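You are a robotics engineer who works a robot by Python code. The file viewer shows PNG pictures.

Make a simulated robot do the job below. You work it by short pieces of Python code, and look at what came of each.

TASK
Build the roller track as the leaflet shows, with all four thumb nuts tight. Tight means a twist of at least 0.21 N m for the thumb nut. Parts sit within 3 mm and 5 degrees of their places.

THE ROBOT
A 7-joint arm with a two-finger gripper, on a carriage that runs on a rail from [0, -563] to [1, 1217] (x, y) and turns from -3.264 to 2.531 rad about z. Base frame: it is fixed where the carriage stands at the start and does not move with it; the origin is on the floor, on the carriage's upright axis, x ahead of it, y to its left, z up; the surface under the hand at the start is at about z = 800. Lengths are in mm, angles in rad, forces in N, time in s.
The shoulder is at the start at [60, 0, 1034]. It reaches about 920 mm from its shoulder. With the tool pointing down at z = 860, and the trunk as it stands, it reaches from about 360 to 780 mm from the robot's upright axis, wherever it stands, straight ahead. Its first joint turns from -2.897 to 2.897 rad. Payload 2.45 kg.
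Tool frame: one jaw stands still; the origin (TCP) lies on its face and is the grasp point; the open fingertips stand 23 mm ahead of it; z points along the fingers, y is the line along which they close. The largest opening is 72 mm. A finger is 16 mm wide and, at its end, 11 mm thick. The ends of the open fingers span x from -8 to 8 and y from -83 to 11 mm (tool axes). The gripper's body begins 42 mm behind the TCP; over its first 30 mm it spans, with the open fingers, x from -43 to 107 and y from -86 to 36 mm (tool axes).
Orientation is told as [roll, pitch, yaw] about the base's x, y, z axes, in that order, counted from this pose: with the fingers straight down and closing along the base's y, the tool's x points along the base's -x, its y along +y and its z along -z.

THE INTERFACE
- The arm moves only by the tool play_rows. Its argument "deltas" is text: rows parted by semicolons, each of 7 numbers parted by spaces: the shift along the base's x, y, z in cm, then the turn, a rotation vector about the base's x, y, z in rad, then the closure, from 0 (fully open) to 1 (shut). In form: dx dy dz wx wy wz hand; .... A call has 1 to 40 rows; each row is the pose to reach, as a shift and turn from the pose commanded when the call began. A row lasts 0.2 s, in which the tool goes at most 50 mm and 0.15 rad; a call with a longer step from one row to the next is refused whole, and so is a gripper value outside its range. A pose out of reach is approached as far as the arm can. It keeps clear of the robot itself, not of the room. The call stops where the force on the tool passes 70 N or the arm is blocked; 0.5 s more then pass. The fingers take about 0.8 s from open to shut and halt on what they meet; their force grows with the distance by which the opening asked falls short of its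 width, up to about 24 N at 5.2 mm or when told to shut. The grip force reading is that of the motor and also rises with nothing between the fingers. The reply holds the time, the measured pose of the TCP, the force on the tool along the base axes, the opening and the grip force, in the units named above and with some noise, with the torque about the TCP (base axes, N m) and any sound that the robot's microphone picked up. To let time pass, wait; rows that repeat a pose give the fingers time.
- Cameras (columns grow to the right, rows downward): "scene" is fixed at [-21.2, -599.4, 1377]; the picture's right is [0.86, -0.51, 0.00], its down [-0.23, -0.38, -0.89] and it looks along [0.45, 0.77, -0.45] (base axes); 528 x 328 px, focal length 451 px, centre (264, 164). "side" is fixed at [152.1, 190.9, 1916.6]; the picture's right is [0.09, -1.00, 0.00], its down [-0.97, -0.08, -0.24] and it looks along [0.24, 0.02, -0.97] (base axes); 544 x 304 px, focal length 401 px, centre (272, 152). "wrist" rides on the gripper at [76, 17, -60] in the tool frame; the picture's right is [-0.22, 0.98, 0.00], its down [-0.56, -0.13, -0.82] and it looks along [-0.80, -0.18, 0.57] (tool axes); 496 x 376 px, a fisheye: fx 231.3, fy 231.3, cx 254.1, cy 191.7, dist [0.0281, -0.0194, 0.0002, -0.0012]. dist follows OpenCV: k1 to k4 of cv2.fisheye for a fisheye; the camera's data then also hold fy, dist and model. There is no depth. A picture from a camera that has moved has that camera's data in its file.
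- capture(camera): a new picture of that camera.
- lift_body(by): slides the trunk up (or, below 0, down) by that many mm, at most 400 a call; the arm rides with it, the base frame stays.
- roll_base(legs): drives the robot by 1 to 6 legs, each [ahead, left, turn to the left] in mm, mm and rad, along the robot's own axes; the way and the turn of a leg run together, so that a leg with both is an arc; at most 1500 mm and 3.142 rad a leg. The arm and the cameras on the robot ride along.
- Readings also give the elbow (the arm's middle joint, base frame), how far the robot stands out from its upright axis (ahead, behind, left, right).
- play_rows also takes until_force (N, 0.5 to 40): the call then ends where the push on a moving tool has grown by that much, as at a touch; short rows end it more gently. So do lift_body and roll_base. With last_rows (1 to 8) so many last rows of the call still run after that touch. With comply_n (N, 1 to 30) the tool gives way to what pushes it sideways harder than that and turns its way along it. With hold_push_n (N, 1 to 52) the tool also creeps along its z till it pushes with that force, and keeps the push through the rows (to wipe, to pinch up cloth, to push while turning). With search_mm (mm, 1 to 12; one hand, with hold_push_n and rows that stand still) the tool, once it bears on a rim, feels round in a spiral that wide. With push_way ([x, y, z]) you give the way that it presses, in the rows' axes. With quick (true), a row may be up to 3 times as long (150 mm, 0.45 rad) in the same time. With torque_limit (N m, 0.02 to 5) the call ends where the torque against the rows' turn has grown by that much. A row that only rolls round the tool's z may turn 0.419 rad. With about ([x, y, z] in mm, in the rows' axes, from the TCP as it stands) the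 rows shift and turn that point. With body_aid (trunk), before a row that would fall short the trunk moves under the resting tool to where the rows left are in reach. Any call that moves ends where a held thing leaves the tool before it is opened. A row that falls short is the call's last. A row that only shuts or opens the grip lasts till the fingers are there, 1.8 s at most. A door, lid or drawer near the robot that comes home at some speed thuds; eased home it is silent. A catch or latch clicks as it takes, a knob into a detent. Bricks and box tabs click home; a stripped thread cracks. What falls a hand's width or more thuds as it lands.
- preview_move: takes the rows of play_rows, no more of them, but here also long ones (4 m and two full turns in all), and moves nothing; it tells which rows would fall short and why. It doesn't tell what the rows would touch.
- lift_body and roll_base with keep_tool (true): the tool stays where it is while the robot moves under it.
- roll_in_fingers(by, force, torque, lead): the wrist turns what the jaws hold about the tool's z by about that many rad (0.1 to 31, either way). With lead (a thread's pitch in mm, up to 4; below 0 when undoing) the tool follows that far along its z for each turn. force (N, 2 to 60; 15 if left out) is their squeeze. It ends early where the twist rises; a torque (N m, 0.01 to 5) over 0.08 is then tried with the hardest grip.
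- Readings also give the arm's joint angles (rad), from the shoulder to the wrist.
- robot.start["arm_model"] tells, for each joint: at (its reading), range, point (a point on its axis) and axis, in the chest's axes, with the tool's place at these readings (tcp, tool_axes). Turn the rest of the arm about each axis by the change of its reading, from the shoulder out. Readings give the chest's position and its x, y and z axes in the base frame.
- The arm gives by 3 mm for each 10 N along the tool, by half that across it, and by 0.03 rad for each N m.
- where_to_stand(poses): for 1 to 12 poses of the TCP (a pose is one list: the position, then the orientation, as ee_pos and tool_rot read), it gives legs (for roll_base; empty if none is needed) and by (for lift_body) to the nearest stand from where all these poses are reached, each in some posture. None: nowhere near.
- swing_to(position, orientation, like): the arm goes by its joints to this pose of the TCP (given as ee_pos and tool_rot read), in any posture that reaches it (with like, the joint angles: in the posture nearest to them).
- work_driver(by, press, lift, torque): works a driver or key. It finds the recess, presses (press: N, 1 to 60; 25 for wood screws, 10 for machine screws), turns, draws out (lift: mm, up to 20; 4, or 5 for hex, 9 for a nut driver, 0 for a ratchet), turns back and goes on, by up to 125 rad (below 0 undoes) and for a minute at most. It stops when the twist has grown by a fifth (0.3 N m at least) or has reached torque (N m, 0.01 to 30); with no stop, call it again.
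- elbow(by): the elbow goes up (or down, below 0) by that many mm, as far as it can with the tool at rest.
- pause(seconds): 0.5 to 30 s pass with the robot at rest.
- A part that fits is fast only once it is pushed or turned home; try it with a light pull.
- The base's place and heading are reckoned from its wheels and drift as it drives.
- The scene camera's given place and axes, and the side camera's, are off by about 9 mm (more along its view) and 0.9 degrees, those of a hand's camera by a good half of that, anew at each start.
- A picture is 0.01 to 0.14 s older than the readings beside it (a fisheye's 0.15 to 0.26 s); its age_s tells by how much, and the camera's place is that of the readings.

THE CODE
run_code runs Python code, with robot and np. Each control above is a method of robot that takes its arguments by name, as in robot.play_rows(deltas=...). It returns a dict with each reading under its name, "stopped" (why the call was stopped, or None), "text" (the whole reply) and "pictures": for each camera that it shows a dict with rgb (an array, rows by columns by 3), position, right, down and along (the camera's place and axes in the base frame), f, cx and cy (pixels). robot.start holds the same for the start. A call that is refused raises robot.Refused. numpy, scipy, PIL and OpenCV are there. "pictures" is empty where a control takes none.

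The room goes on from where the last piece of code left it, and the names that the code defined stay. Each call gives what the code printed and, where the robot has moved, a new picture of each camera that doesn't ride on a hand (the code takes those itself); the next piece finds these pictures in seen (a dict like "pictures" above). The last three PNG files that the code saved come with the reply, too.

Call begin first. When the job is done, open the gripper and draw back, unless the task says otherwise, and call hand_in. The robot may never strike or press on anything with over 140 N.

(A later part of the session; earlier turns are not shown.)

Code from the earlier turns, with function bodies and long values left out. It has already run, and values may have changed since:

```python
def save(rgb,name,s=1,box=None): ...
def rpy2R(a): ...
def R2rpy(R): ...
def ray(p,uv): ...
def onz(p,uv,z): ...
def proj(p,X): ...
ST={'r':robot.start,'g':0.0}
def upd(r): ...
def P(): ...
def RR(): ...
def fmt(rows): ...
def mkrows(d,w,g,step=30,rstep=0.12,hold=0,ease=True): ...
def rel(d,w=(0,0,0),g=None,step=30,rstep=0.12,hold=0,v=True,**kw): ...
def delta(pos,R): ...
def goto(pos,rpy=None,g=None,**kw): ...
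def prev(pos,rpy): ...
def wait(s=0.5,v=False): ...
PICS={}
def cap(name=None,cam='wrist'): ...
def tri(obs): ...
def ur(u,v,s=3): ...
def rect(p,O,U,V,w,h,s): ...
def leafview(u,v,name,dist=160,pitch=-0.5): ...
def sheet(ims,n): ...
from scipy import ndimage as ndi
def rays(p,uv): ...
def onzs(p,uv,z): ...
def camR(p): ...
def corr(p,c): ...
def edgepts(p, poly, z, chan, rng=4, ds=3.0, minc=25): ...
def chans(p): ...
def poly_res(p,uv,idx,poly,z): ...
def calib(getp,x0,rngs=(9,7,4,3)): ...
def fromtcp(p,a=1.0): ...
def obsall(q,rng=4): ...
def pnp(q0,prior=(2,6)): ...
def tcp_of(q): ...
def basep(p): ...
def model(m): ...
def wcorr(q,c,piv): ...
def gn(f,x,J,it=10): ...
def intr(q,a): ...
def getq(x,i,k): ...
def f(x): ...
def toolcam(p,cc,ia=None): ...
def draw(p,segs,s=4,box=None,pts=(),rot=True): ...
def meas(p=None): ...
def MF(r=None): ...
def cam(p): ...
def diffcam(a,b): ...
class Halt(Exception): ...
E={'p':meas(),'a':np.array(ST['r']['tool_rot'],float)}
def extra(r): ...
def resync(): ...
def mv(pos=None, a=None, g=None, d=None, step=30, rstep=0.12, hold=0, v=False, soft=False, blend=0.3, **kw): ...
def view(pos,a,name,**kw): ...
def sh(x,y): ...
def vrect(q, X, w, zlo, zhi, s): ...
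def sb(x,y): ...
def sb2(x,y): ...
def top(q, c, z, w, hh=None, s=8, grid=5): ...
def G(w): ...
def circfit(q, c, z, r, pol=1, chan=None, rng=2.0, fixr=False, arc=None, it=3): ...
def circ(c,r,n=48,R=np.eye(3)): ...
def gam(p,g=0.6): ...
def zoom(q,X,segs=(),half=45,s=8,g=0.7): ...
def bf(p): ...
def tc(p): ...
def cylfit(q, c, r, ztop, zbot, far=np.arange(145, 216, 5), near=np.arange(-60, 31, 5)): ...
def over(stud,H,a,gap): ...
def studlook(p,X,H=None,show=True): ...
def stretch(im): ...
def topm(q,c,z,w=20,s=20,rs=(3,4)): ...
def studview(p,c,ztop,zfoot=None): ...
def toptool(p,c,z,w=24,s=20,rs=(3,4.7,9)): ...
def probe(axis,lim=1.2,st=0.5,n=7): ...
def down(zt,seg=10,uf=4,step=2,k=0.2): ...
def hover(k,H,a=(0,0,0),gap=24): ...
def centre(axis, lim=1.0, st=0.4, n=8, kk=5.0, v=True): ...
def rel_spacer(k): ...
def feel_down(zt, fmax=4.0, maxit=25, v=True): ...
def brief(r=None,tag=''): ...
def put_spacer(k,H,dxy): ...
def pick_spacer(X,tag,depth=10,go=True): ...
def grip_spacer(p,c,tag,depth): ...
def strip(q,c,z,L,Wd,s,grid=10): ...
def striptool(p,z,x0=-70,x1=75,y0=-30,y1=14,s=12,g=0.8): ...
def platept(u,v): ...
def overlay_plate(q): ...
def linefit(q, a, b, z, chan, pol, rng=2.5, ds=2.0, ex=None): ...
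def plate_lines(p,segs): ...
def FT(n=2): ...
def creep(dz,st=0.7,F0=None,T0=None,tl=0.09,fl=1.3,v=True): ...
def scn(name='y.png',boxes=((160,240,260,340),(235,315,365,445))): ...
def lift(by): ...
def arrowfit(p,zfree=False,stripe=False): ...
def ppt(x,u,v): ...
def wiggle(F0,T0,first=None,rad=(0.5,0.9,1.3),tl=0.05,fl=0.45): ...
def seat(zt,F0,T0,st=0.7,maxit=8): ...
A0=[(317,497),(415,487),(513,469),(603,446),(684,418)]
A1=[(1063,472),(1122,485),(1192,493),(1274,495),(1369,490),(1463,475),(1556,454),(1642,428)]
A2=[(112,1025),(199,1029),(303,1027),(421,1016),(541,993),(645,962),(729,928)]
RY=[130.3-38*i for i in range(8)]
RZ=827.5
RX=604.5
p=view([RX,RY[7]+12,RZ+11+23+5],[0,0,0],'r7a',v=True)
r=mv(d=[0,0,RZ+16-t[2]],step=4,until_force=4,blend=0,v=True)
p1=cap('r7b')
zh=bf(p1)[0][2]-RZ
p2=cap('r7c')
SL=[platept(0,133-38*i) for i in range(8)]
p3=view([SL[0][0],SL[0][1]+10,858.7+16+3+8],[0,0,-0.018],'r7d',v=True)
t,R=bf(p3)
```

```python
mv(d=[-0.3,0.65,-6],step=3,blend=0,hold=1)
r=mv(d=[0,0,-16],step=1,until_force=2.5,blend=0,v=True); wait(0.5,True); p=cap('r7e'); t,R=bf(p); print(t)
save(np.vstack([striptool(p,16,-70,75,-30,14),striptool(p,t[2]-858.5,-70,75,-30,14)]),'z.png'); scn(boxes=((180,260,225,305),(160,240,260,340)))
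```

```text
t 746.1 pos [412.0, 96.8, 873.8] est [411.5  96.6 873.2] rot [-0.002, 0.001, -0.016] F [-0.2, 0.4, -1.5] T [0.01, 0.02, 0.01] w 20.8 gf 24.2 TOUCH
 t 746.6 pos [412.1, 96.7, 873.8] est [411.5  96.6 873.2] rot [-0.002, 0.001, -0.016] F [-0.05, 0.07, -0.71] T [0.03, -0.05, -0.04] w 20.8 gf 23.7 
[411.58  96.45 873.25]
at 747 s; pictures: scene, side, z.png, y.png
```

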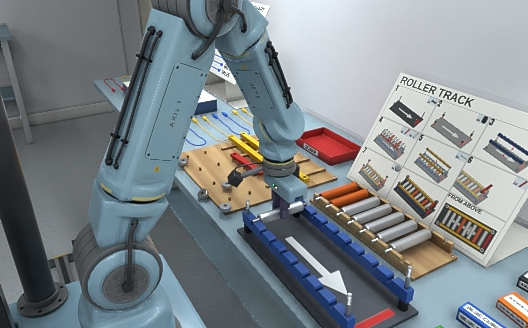

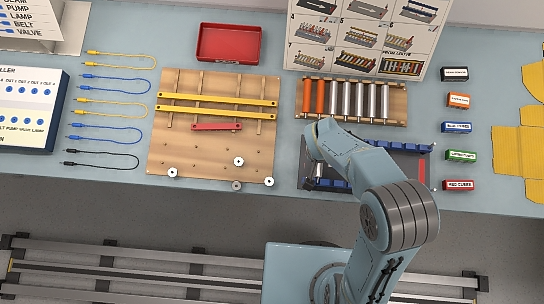

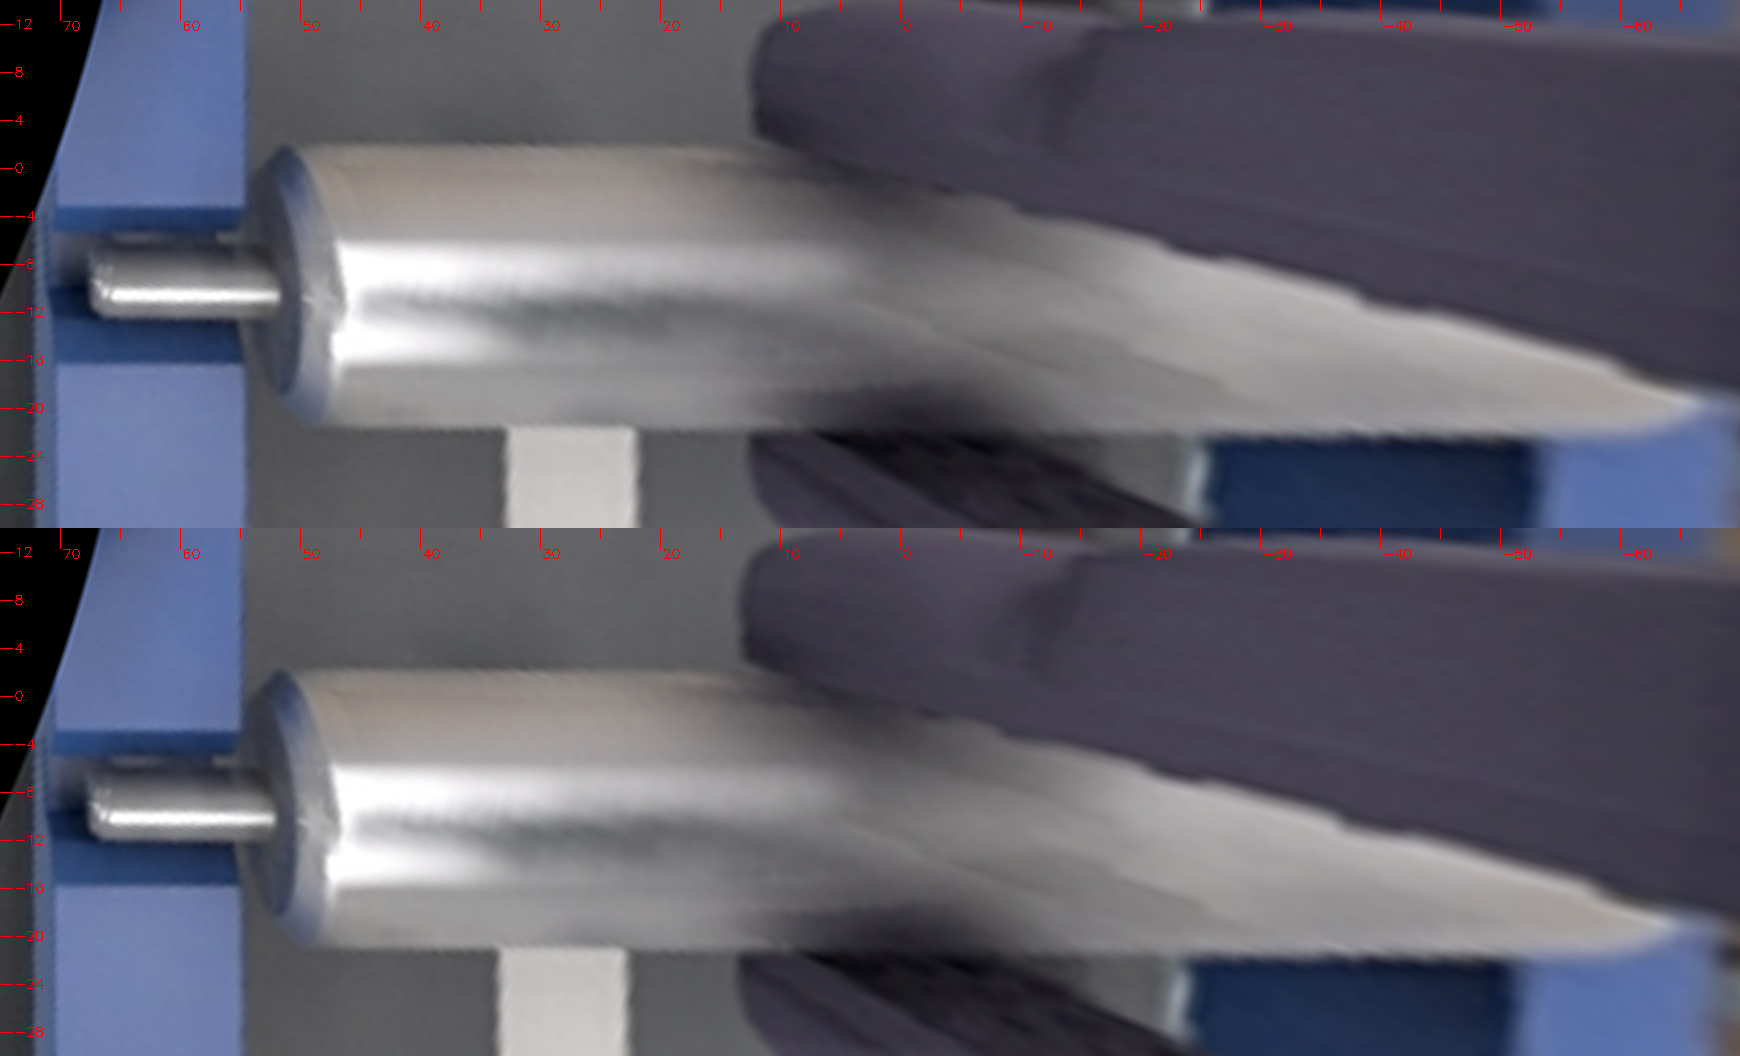

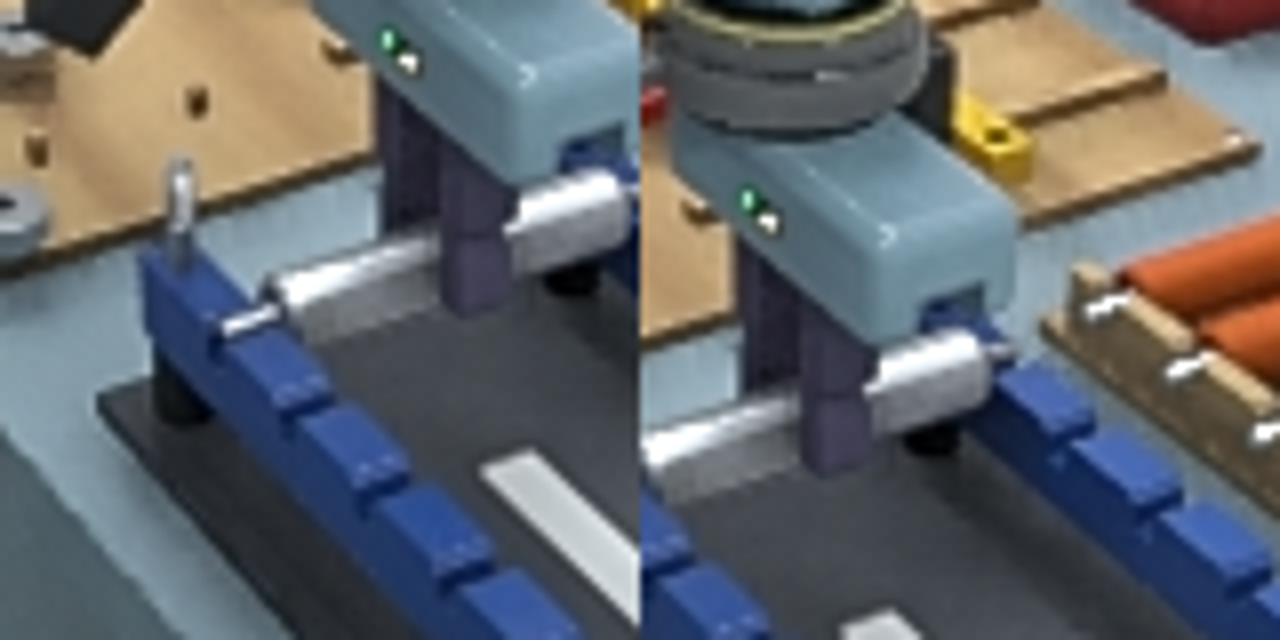

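```python
F0,T0=FT(4); print(F0,T0)
res=creep(-10,st=0.7,F0=F0,T0=T0,fl=1.5,tl=0.09); print(res,E['p'],P())
p=cap('r7f'); t,R=bf(p); print(t)
save(np.vstack([striptool(p,16,-70,75,-30,14),striptool(p,t[2]-858.5,-70,75,-30,14)]),'z.png'); scn(boxes=((180,260,225,305),(160,240,260,340)))
```

```text
[ 0.05  0.01 -0.62] [ 0.02  0.   -0.01]
   z 871.8 [ 0.07 -0.98  0.56] [-0.05 -0.04 -0.04]
   z 870.4 [-0.27 -1.7   0.13] [-0.03 -0.    0.01]
(False, array([-0.27, -1.7 ,  0.13]), array([-0.02, -0.  ,  0.01])) [411.46  96.58 870.41] [412.5  97.7 870.6]
[411.72  98.   869.85]
at 755 s; pictures: scene, side, z.png, y.png
```

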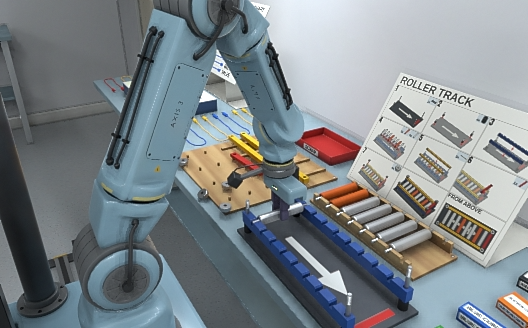

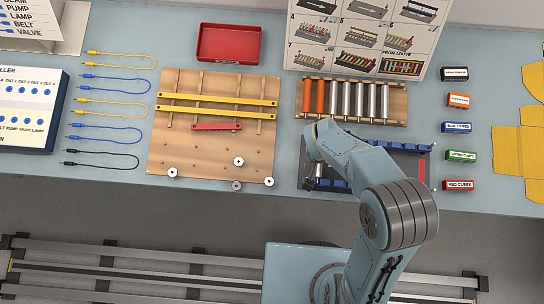

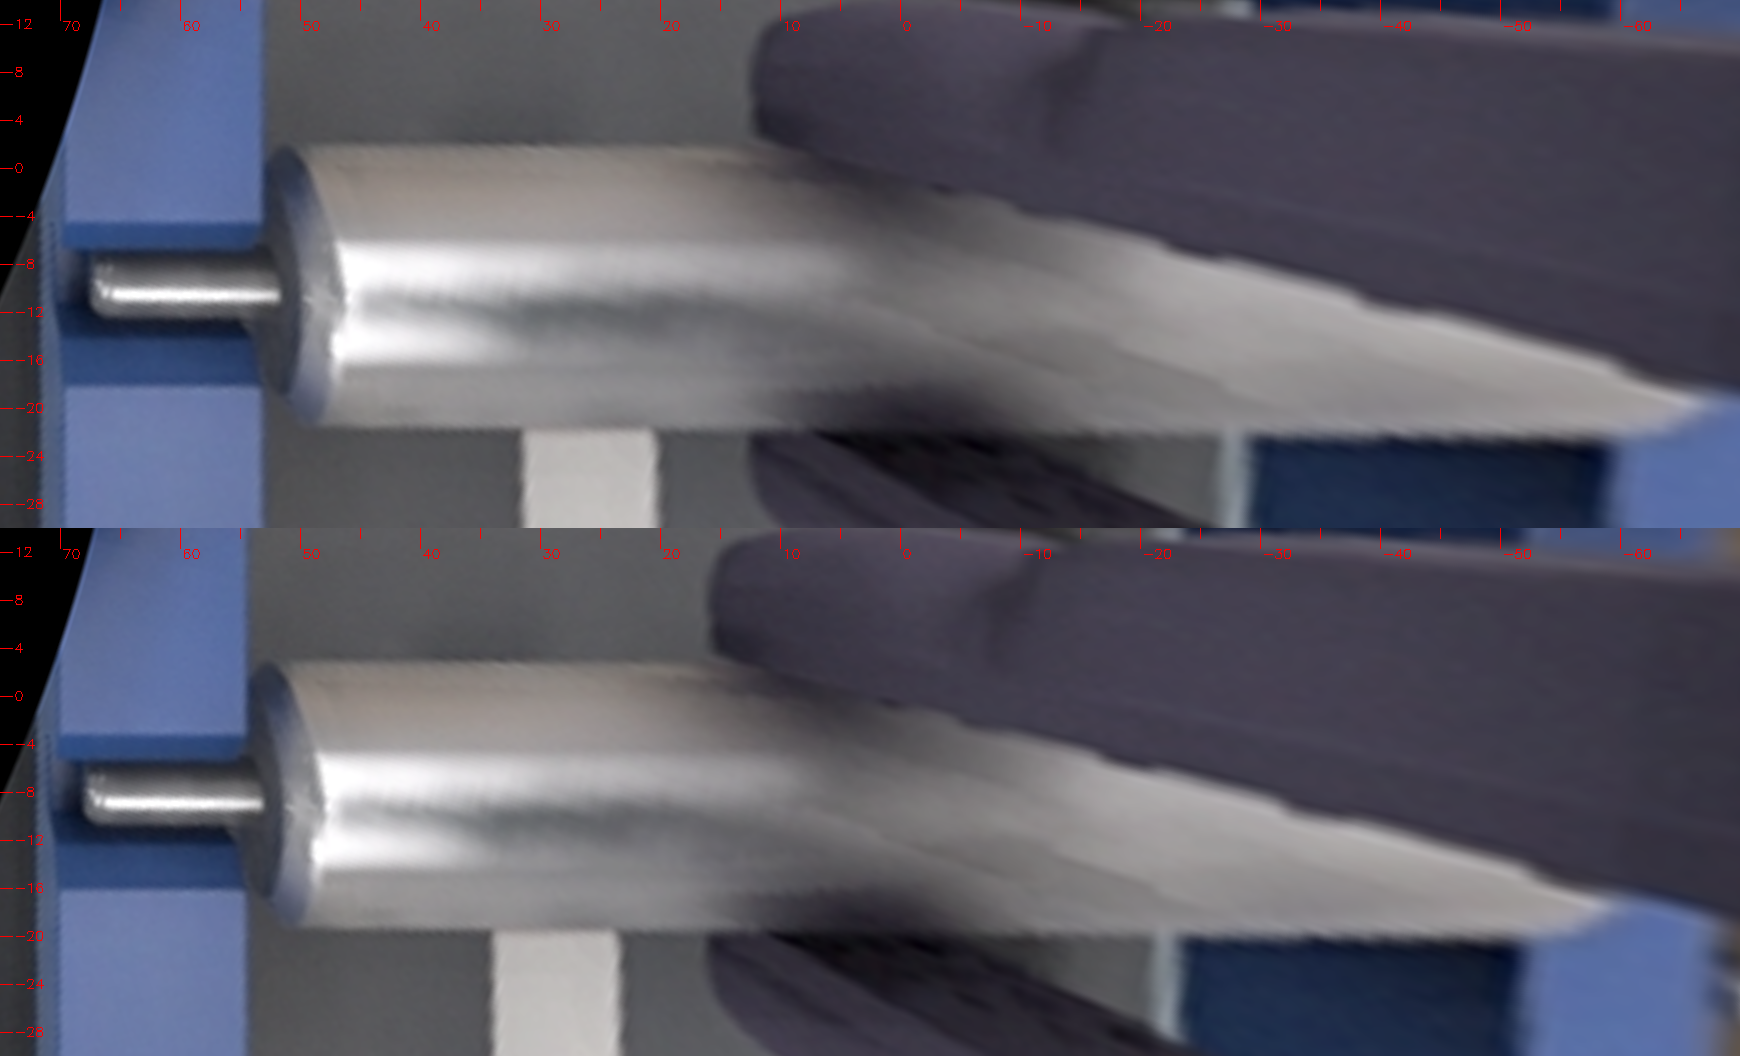

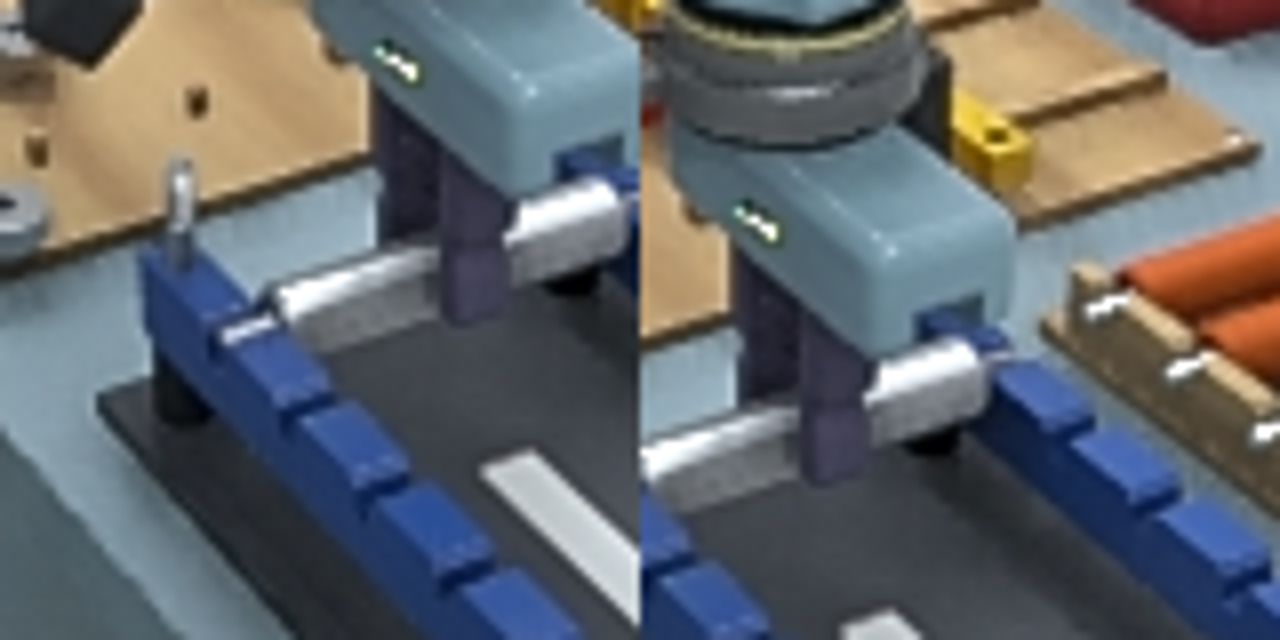

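```python
def sink(zmin,F0,T0,fz=2.0,st=0.7,maxit=12):
    for it in range(maxit):
        ok,F,T=creep(zmin-E['p'][2],st=st,F0=F0,T0=T0,fl=1.5,tl=0.12,v=False)
        print('   z %.1f'%E['p'][2],F,np.round(T,2))
        if ok: return None
        lat=np.hypot(F[0],F[1])
        if F[2]>fz and lat<0.6*F[2]: return E['p'][2]
        if lat>0.8: mv(d=[np.clip(F[0]*0.25,-.5,.5),np.clip(F[1]*0.25,-.5,.5),0],blend=0)
        if E['p'][2]-zmin<st/2: return None
    return None
mv(d=[0,-0.4,0],blend=0)
z=sink(862,F0,T0); print(z,P())
p=cap('r7f'); t,R=bf(p); print(t)
def rel_roller():
    mv(d=[0,0,0.6],blend=0); mv(g=G(25),hold=3,blend=0); mv(d=[0,1.3,0],hold=2,blend=0,v=True); r=mv(d=[0,0,20],step=5,until_force=5,blend=0); assert not r['stopped']
if z: 
    rel_roller(); mv(pos=[None,None,920]); wait(0.5); p2=cap('r7g')
    save(np.vstack([striptool(p,16,-70,75,-30,14),striptool(p2,bf(p2)[0][2]-852,-70,75,-30,14)]),'z.png'); scn(boxes=((180,260,225,305),(160,240,260,340)))
```

```text
z 866.2 [0.31 0.02 2.84] [-0.05  0.07  0.01]
866.2099021652014 [413.6  97.9 867. ]
[412.76  96.97 866.81]
 t 764.8 pos [413.0, 98.3, 866.8] est [411.5  97.5 866.8] rot [-0.002, 0.003, -0.016] F [-0.3, -0.38, -0.36] T [0.01, 0.01, -0.03] w 24.7 gf 0.1
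at 767 s; pictures: scene, side, z.png, y.png
```

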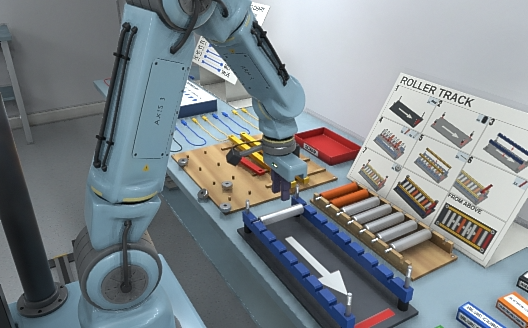

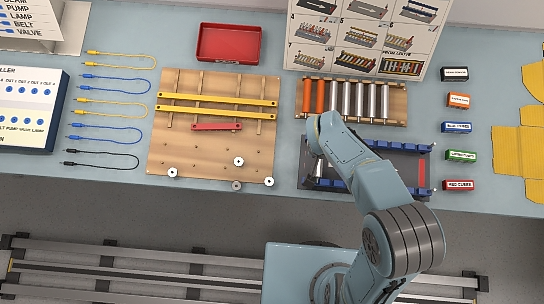

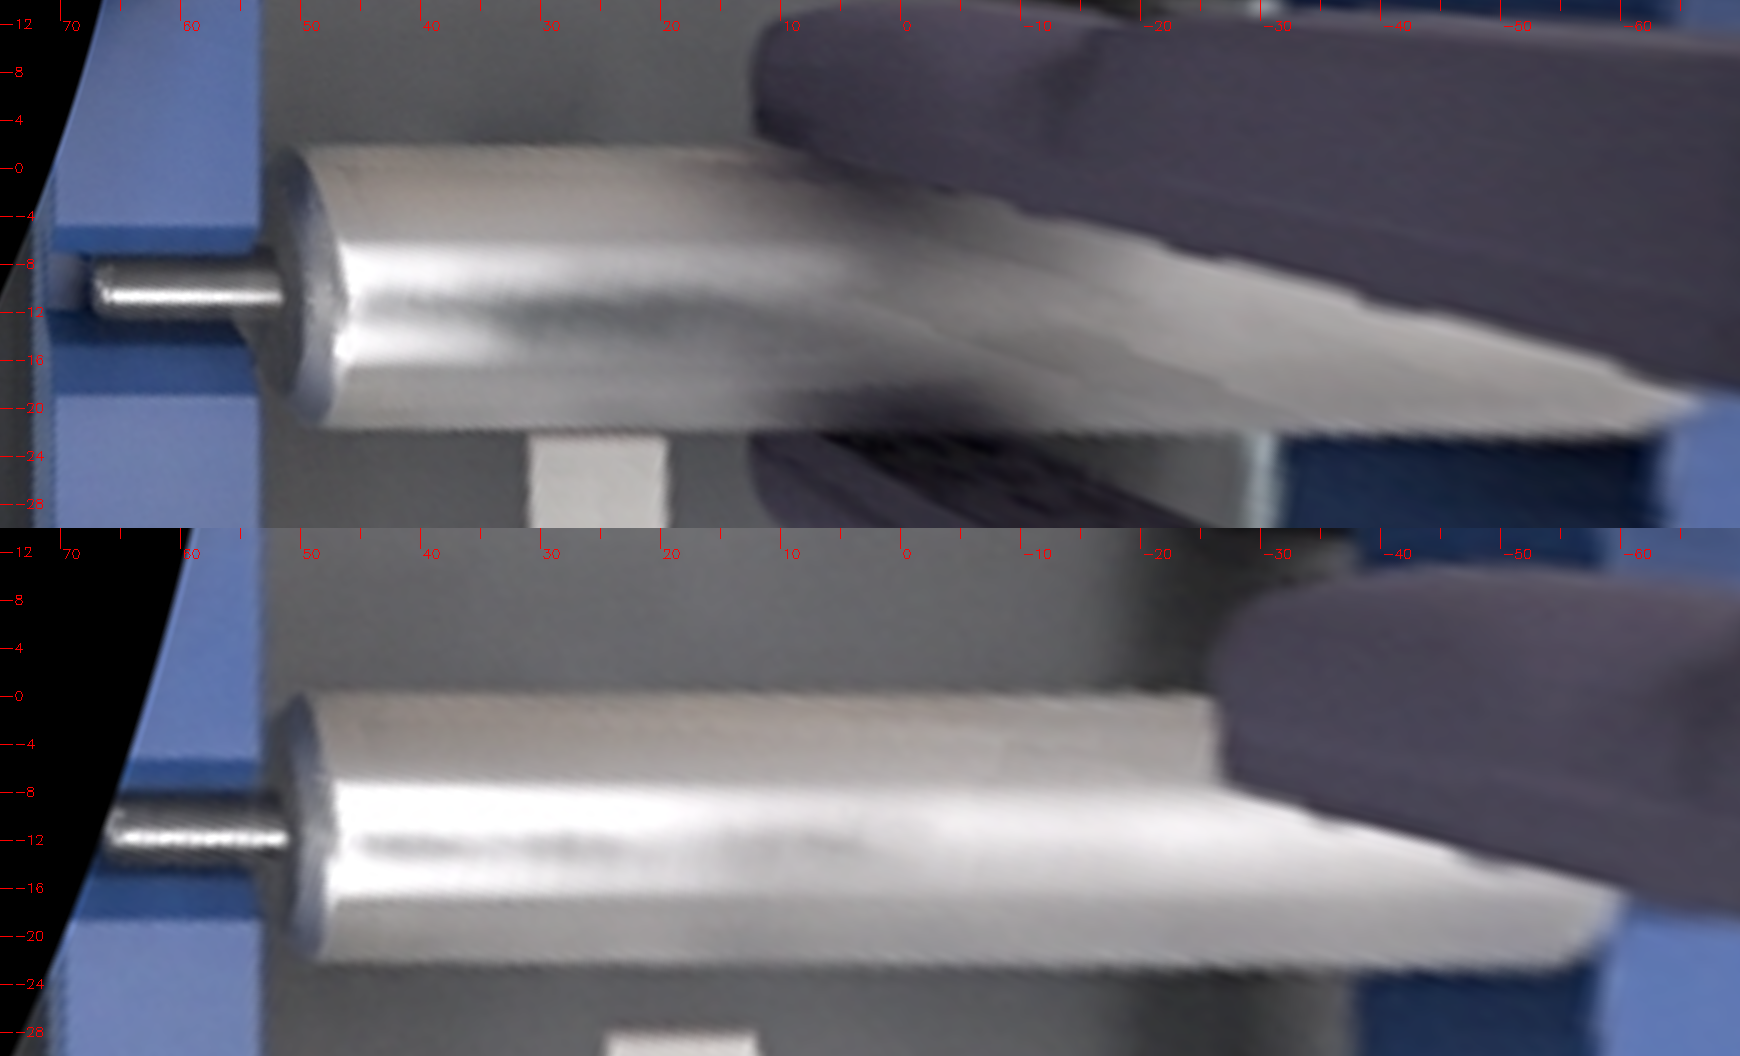

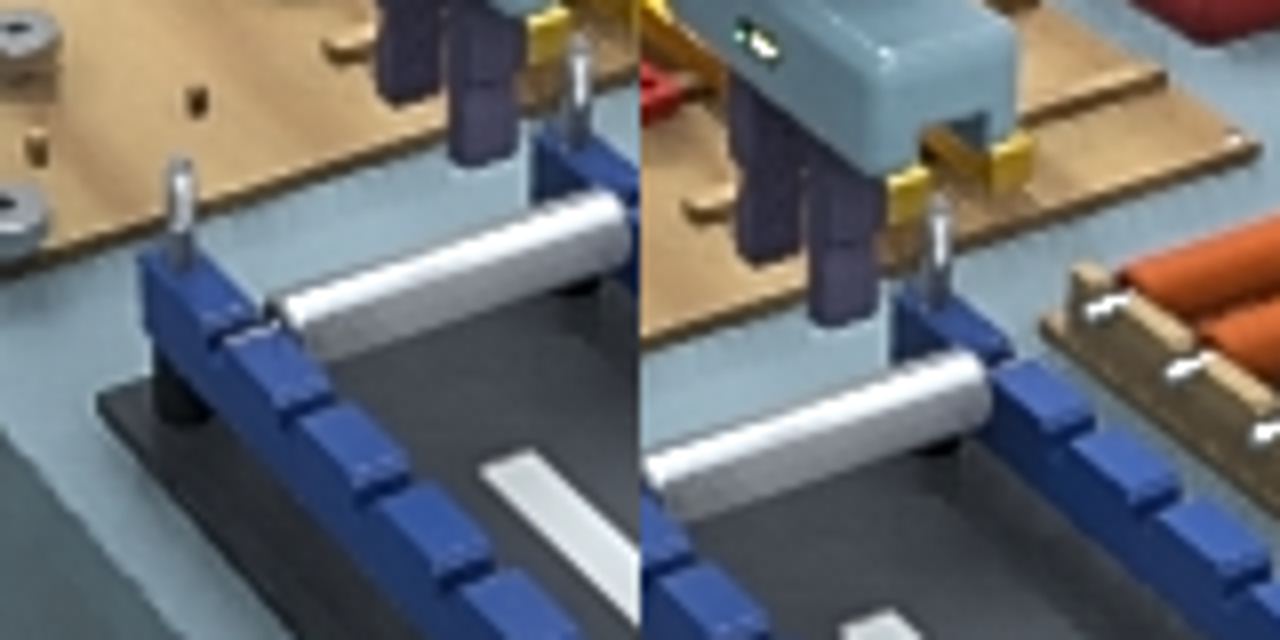

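```python
def roller_meas(p,z,yc=-11.5):
    q=tc(p); ch=p['rgb'][...,0].astype(float)
    A,B,x1,n1,e1=linefit(q,(8,yc+11.4),(44,yc+11.4),z,ch,-1,rng=4,ds=1)
    C_,D,x2,n2,e2=linefit(q,(8,yc-11.8),(44,yc-11.8),z,ch,1,rng=4,ds=1)
    y1=(A[1]+B[1])/2; y2=(C_[1]+D[1])/2; cy,cz=q['position'][1:]
    a1=np.arctan2(y1-cy,z-cz); a2=np.arctan2(y2-cy,z-cz); yc=cy+np.tan((a1+a2)/2)*(z-cz)
    rad=np.sin((a1-a2)/2)*np.hypot(yc-cy,z-cz)
    return yc,rad,(x1[1]+x2[1])/2,max(e1,e2)
def pintip(p,z,yc):
    q=tc(p); xs=np.arange(60,71,0.1); ch=p['rgb'].astype(float).min(2)
    pr=np.mean([ndi.map_coordinates(ch,proj(q,np.c_[xs,0*xs+yc+dy,0*xs+z])[:,::-1].T,order=1) for dy in (-0.6,-1.0,-1.4)],0)
    g=np.gradient(ndi.gaussian_filter1d(pr,2)); return xs[np.argmin(g)]+0.7
print(roller_meas(PICS['r7a'],866.26-RZ),pintip(PICS['r7a'],866.26-RZ,-12.15),pintip(PICS['r7d'],16,-9.6),pintip(PICS['r7c'],16,-9.6))
def notch(p,z):
    q=tc(p); f=p['rgb'].astype(float)
    A,B,x,n,e=linefit(q,(57,-3),(67,-3),z,f[...,0]+f[...,1],1,rng=2.2,ds=0.7); yn=(A[1]+B[1])/2-6.45
    A,B,x,n2,e2=linefit(q,(55,1),(55,12),z,f[...,2]-f[...,0],-1,rng=3,ds=0.7); xin=(A[0]+B[0])/2
    return yn,xin,e,e2
print(notch(PICS['r7d'],885.26-858.5))
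def do_roller(i,s):
    tag='ro%d'%i
    mv(pos=[None,None,max(925,E['p'][2])]); mv([RX,RY[i]+11,925],[0,0,-0.003],g=G(24.5))
    p=view([RX,RY[i]+11,RZ+11+23+5],[0,0,-0.003],tag+'a'); t,R=bf(p)
    im0=striptool(p,t[2]-RZ,-70,75,-30,14,s=8); save(im0,'z.png')
    yc,rad,sl,e=roller_meas(p,t[2]-RZ); xt=pintip(p,t[2]-RZ,yc); print('roller',i,'y %.2f r %.2f slope %.3f e %.2f tip %.1f'%(yc,rad,sl,e,xt))
    assert abs(rad-11)<0.5 and abs(yc+11)<3 and abs(sl)<0.03
    mv(d=[-np.clip(xt-66.6,-2,2),yc+11.0,0],hold=1,blend=0)
    r=mv(d=[0,0,RZ+16-t[2]],step=4,until_force=4.5,blend=0); assert not r['stopped']
    mv(g=1,hold=5,blend=0,v=True); assert 19.5<ST['r']['gripper_width']<22.5
    mv(d=[0,0,8],step=3,blend=0); mv(pos=[None,None,935],step=15)
    return put_roller(i,s,im0)
def put_roller(i,s,im0=None):
    tag='ro%d'%i
    mv([SL[s][0],SL[s][1]+10,935],[0,0,-0.018])
    p=view([SL[s][0],SL[s][1]+10,885.7],[0,0,-0.018],tag+'d'); t,R=bf(p)
    im1=striptool(p,t[2]-858.5,-70,75,-30,14,s=8); im2=striptool(p,16,-70,75,-30,14,s=8); save(np.vstack([im1,im2]),'z.png')
    yn,xin,e,e2=notch(p,t[2]-858.5); xt=pintip(p,16,-9.6); print('notch y %.2f inner %.2f (%.2f %.2f) tip %.1f'%(yn,xin,e,e2,xt),ST['r']['tool_rot'])
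    dx=-(xin-(xt-12.3)); dy=yn+9.6-0.1; print('corr',dx,dy); assert abs(dx)<3.5 and abs(dy)<2.2
    mv(d=[dx,dy,-6],step=3,blend=0,hold=2); F0,T0=FT(3); print(F0); assert F0[2]<-0.2
    z=sink(862,F0,T0,st=0.9); print('seated at',z,P())
    assert z is not None and z<869
    rel_roller(); mv(pos=[None,None,925]); wait(0.5); p2=cap(tag+'g')
    ims=[im1,im2,striptool(p2,bf(p2)[0][2]-851.5,-70,75,-30,14,s=8)]
    if im0 is not None: ims=[im0]+ims
    save(np.vstack(ims),'r%d.png'%s)
do_roller(6,1)
```

```text
(np.float64(-12.197711233931713), np.float64(11.004241671371153), np.float64(0.005152226139304324), 0.06336412366891297) 67.9000000000001 67.3000000000001 67.20000000000009
(np.float64(-8.980893974486428), np.float64(54.543519633248785), 0.019972560583929155, 0.02069617638304677)
roller 6 y -12.18 r 11.07 slope -0.004 e 0.03 tip 68.9
 t 775.9 pos [601.1, -87.6, 844.5] est [603.  -87.5 844. ] rot [0.0, -0.001, 0.002] F [0.01, -1.91, 0.18] T [-0.09, -0.01, 0.0] w 20.9 gf 23.8 
notch y -10.17 inner 56.71 (0.02 0.01) tip 66.6 [0.002, -0.001, -0.018]
corr -2.405342183441732 -0.6732530888432467
[-0.01  0.04 -0.66]
   z 867.3 [0.81 1.88 2.99] [-0.01  0.08  0.04]
   z 866.4 [-0.11  0.14  6.51] [-0.09  0.06  0.04]
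seated at 866.3500000000004 [409.2  58.8 870.4]
 t 804.5 pos [409.8, 60.6, 866.2] est [410.3  60.5 867. ] rot [0.002, -0.001, -0.018] F [0.12, -0.13, -0.34] T [0.01, 0.0, 0.01] w 24.8 gf 0.1
at 807 s; pictures: scene, side, z.png, r1.png
```

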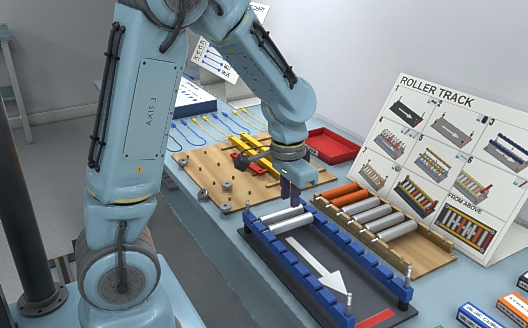

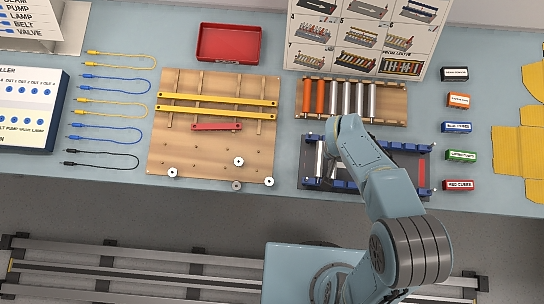

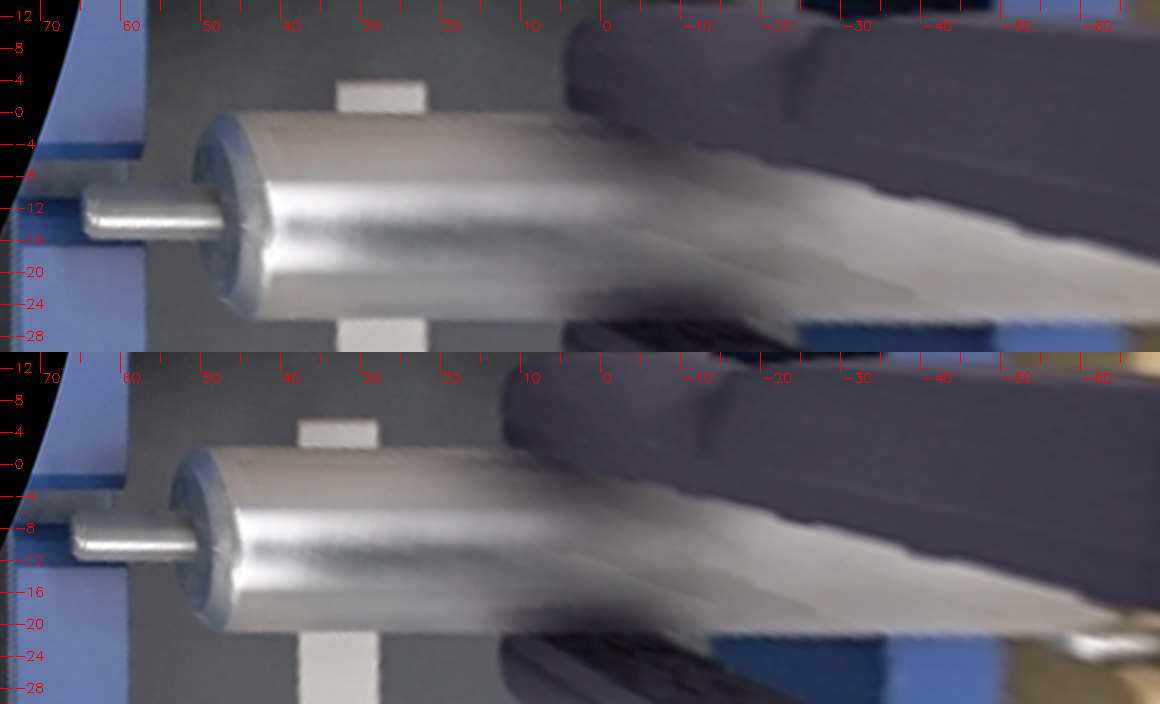

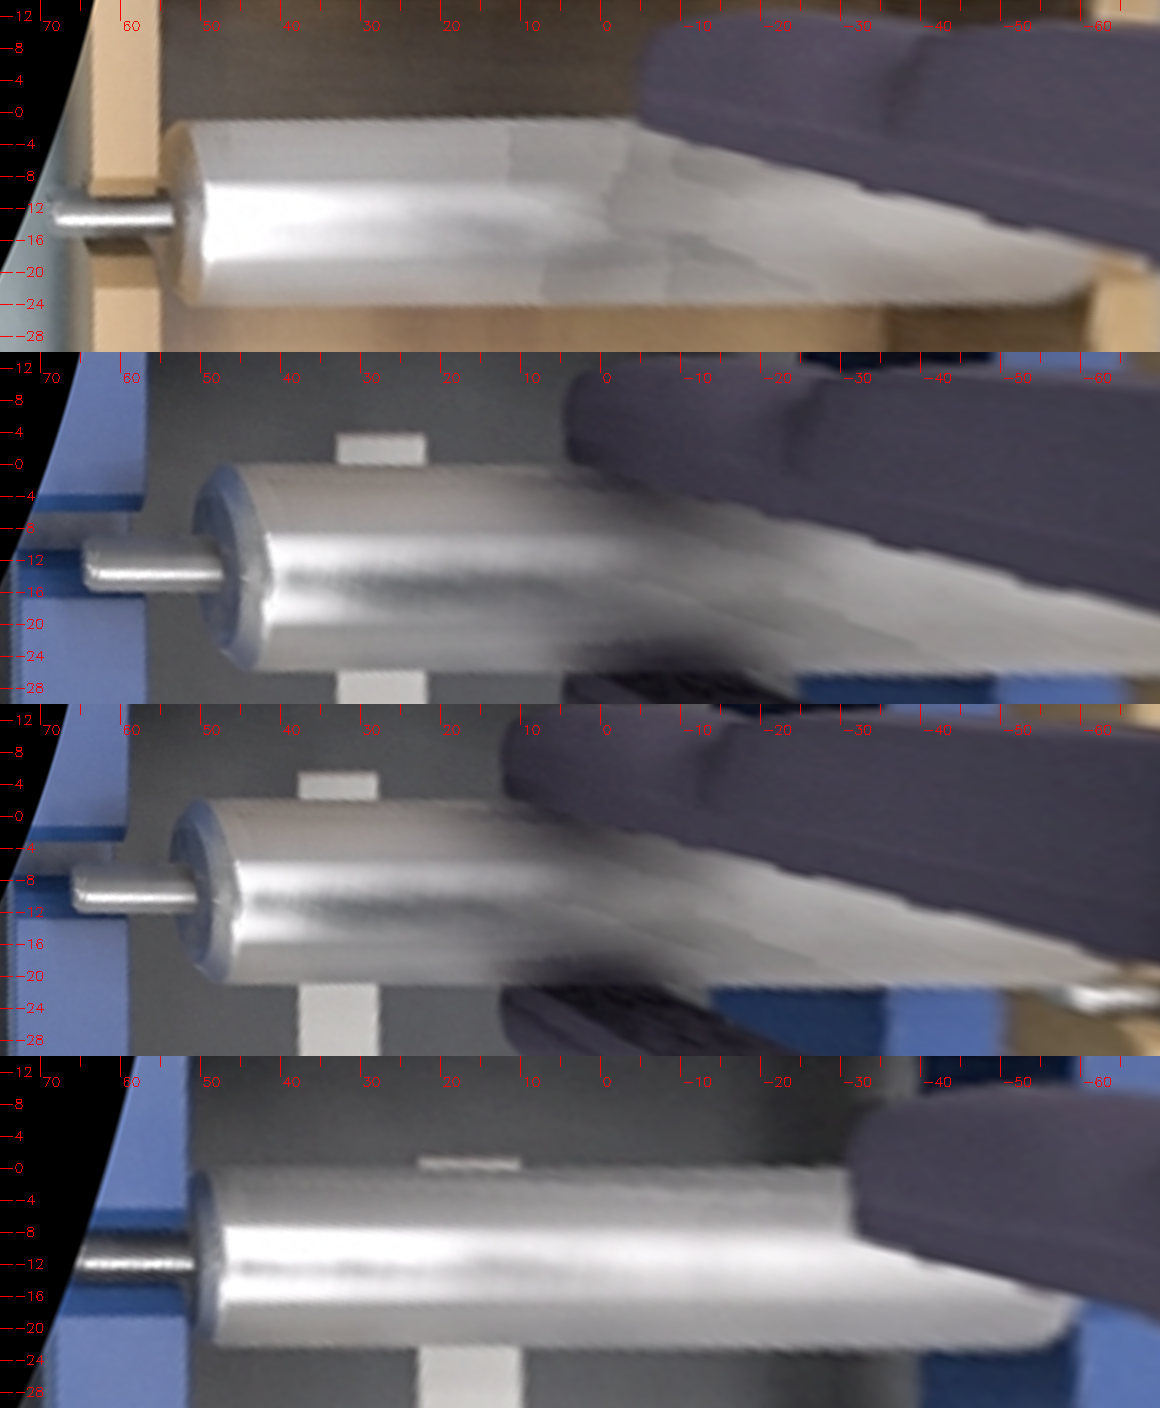

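```python
def put_roller(i,s,im0=None):
    tag='ro%d'%i
    mv([SL[s][0],SL[s][1]+10,935],[0,0,-0.018])
    mv([SL[s][0],SL[s][1]+10,887],[0,0,-0.018])
    for it in range(3):
        wait(0.5); p=cap(tag+'d'); t,R=bf(p)
        im1=striptool(p,t[2]-858.5,-70,75,-30,14,s=8); im2=striptool(p,16,-70,75,-30,14,s=8)
        yn,xin,e,e2=notch(p,t[2]-858.5); xt=pintip(p,16,-9.6); print('notch y %.2f inner %.2f (%.2f %.2f) tip %.1f'%(yn,xin,e,e2,xt),ST['r']['tool_rot'])
        dx=-(xin-(xt-12.3)); dy=yn+9.6-0.1
        if not (abs(dx)<4 and abs(dy)<2.5): save(np.vstack([im1,im2]),'z.png'); raise Halt('corr %.1f %.1f'%(dx,dy))
        if abs(dx)<0.7 and abs(dy)<0.5: break
        mv(d=[dx*0.8,dy*0.9,0],blend=0,hold=1)
    mv(d=[0,0,-7],step=3,blend=0,hold=2); F0,T0=FT(3); print(F0); assert F0[2]<-0.2
    z=sink(862,F0,T0,st=0.8); print('seated at',z,P())
    assert z is not None and z<869
    rel_roller(); mv(pos=[None,None,925]); wait(0.5); p2=cap(tag+'g')
    ims=[im2,striptool(p2,bf(p2)[0][2]-851.5,-70,75,-30,14,s=8)]
    if im0 is not None: ims=[im0]+ims
    save(np.vstack(ims),'r%d.png'%s)
do_roller(5,2); do_roller(0,3)
```

```text
roller 5 y -11.11 r 10.91 slope -0.002 e 0.04 tip 66.7
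 t 814.7 pos [604.0, -49.6, 843.5] est [604.  -48.7 844. ] rot [-0.001, 0.002, 0.0] F [-0.12, -2.5, 0.1] T [-0.02, -0.01, 0.0] w 20.6 gf 24.0 
notch y -8.35 inner 54.70 (0.01 0.01) tip 67.2 [-0.004, -0.002, -0.017]
notch y -9.28 inner 55.28 (0.02 0.01) tip 67.2 [-0.004, -0.002, -0.017]
[ 0.07  0.06 -0.71]
   z 872.3 [-1.23 -1.65  0.71] [-0.03  0.02 -0.  ]
   z 865.9 [-0.17 -0.33  3.85] [-0.04  0.05 -0.  ]
seated at 865.8700000000008 [410.9  20.6 867.6]
 t 846.0 pos [411.0, 23.5, 867.3] est [411.2  22.8 866.5] rot [-0.004, 0.0, -0.017] F [-0.15, 0.18, 0.24] T [-0.01, -0.01, -0.03] w 24.8 gf 0.1 
roller 0 y -10.01 r 10.84 slope -0.001 e 0.05 tip 67.7
 t 856.1 pos [603.4, 141.1, 843.4] est [603.5 141.7 844.2] rot [-0.003, 0.003, -0.008] F [-0.35, -3.67, 0.08] T [-0.07, 0.02, -0.01] w 20.8 gf 23.4 
notch y -9.12 inner 53.24 (0.02 0.02) tip 67.1 [0.002, -0.002, -0.012]
notch y -9.18 inner 55.63 (0.02 0.02) tip 67.4 [0.002, -0.002, -0.012]
[-0.46 -0.06 -0.84]
   z 872.6 [ 0.35 -0.29  1.56] [ 0.   -0.08  0.01]
   z 871.8 [ 0.03 -0.36  2.75] [-0.   -0.11 -0.01]
seated at 871.8200000000004 [411.1 -16.7 871.4]
Traceback (most recent call last):
  File "code75", line 21, in <module>
    do_roller(5,2); do_roller(0,3)
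                    ~~~~~~~~~^^^^^
  File "code74", line 32, in do_roller
    return put_roller(i,s,im0)
  File "code75", line 16, in put_roller
    assert z is not None and z<869
           ^^^^^^^^^^^^^^^^^^^^^^^
AssertionError
at 878 s; pictures: scene, side, r2.png, z.png
```

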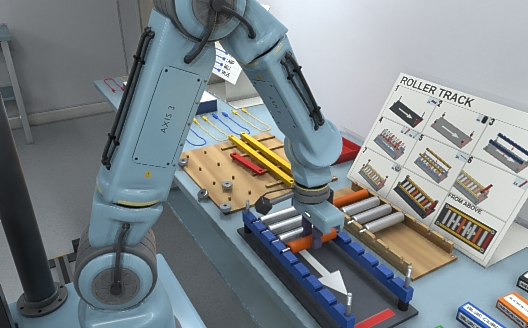

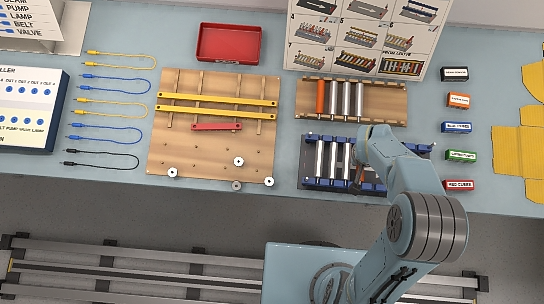

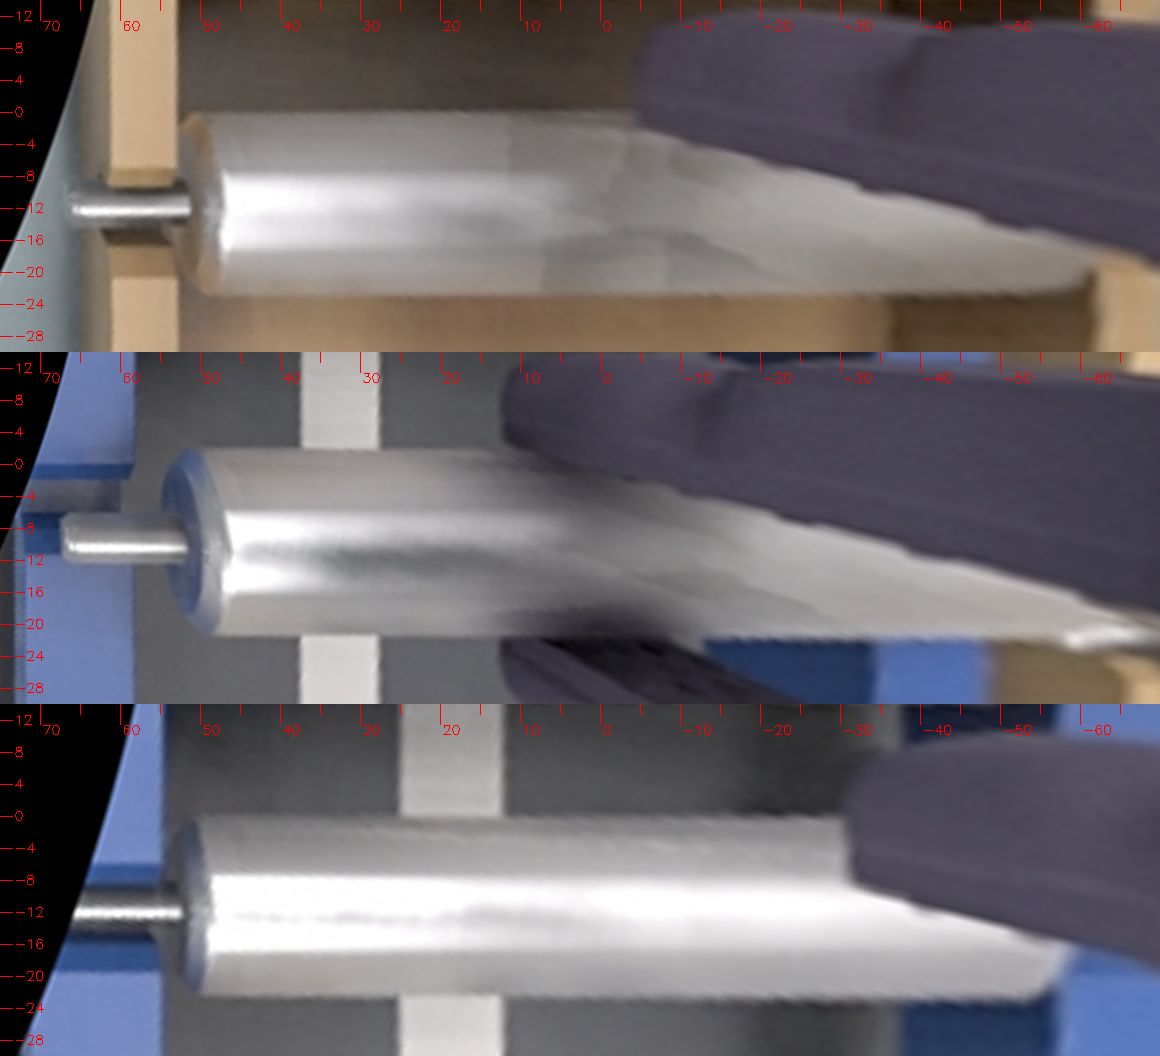

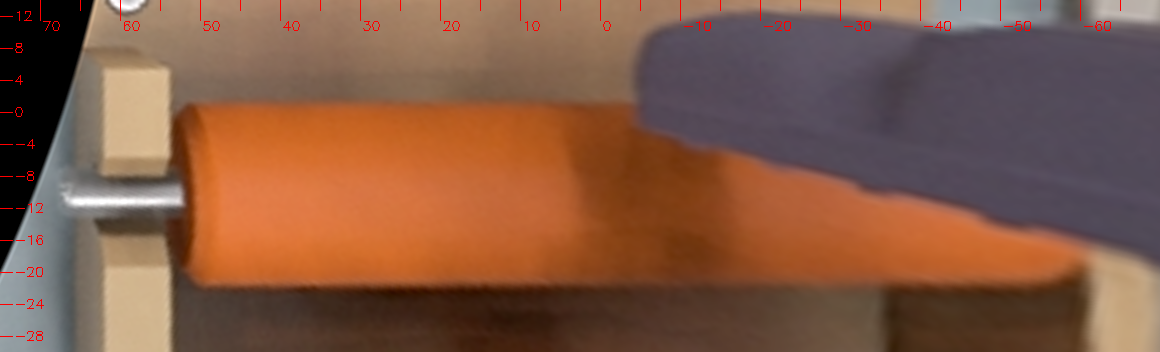

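```python
p=cap('o1'); t,R=bf(p)
save(np.vstack([striptool(p,16,-75,75,-30,14),striptool(p,t[2]-858.5,-75,75,-30,14)]),'z.png')
mv(d=[0,0,2],blend=0); mv(d=[0,-0.5,0],a=E['a']+[0,0,-0.005],hold=3,blend=0,v=True); F0,T0=FT(3); print(F0,T0)
z=sink(862,F0,T0,st=0.7); print('seated at',z,P())
```

```text
t 879.5 pos [412.9, -16.5, 873.0] est [411.3 -17.3 873.8] rot [0.002, 0.001, -0.023] F [-0.16, -0.3, -0.28] T [0.01, 0.05, 0.01] w 20.8 gf 24.0 
[-0.28  0.14 -0.68] [0. 0. 0.]
   z 866.8 [ 0.4  -0.11  2.64] [-0.01 -0.02  0.  ]
seated at 866.8199999999999 [412.1 -16.4 867.4]
at 893 s; pictures: scene, side, z.png
```

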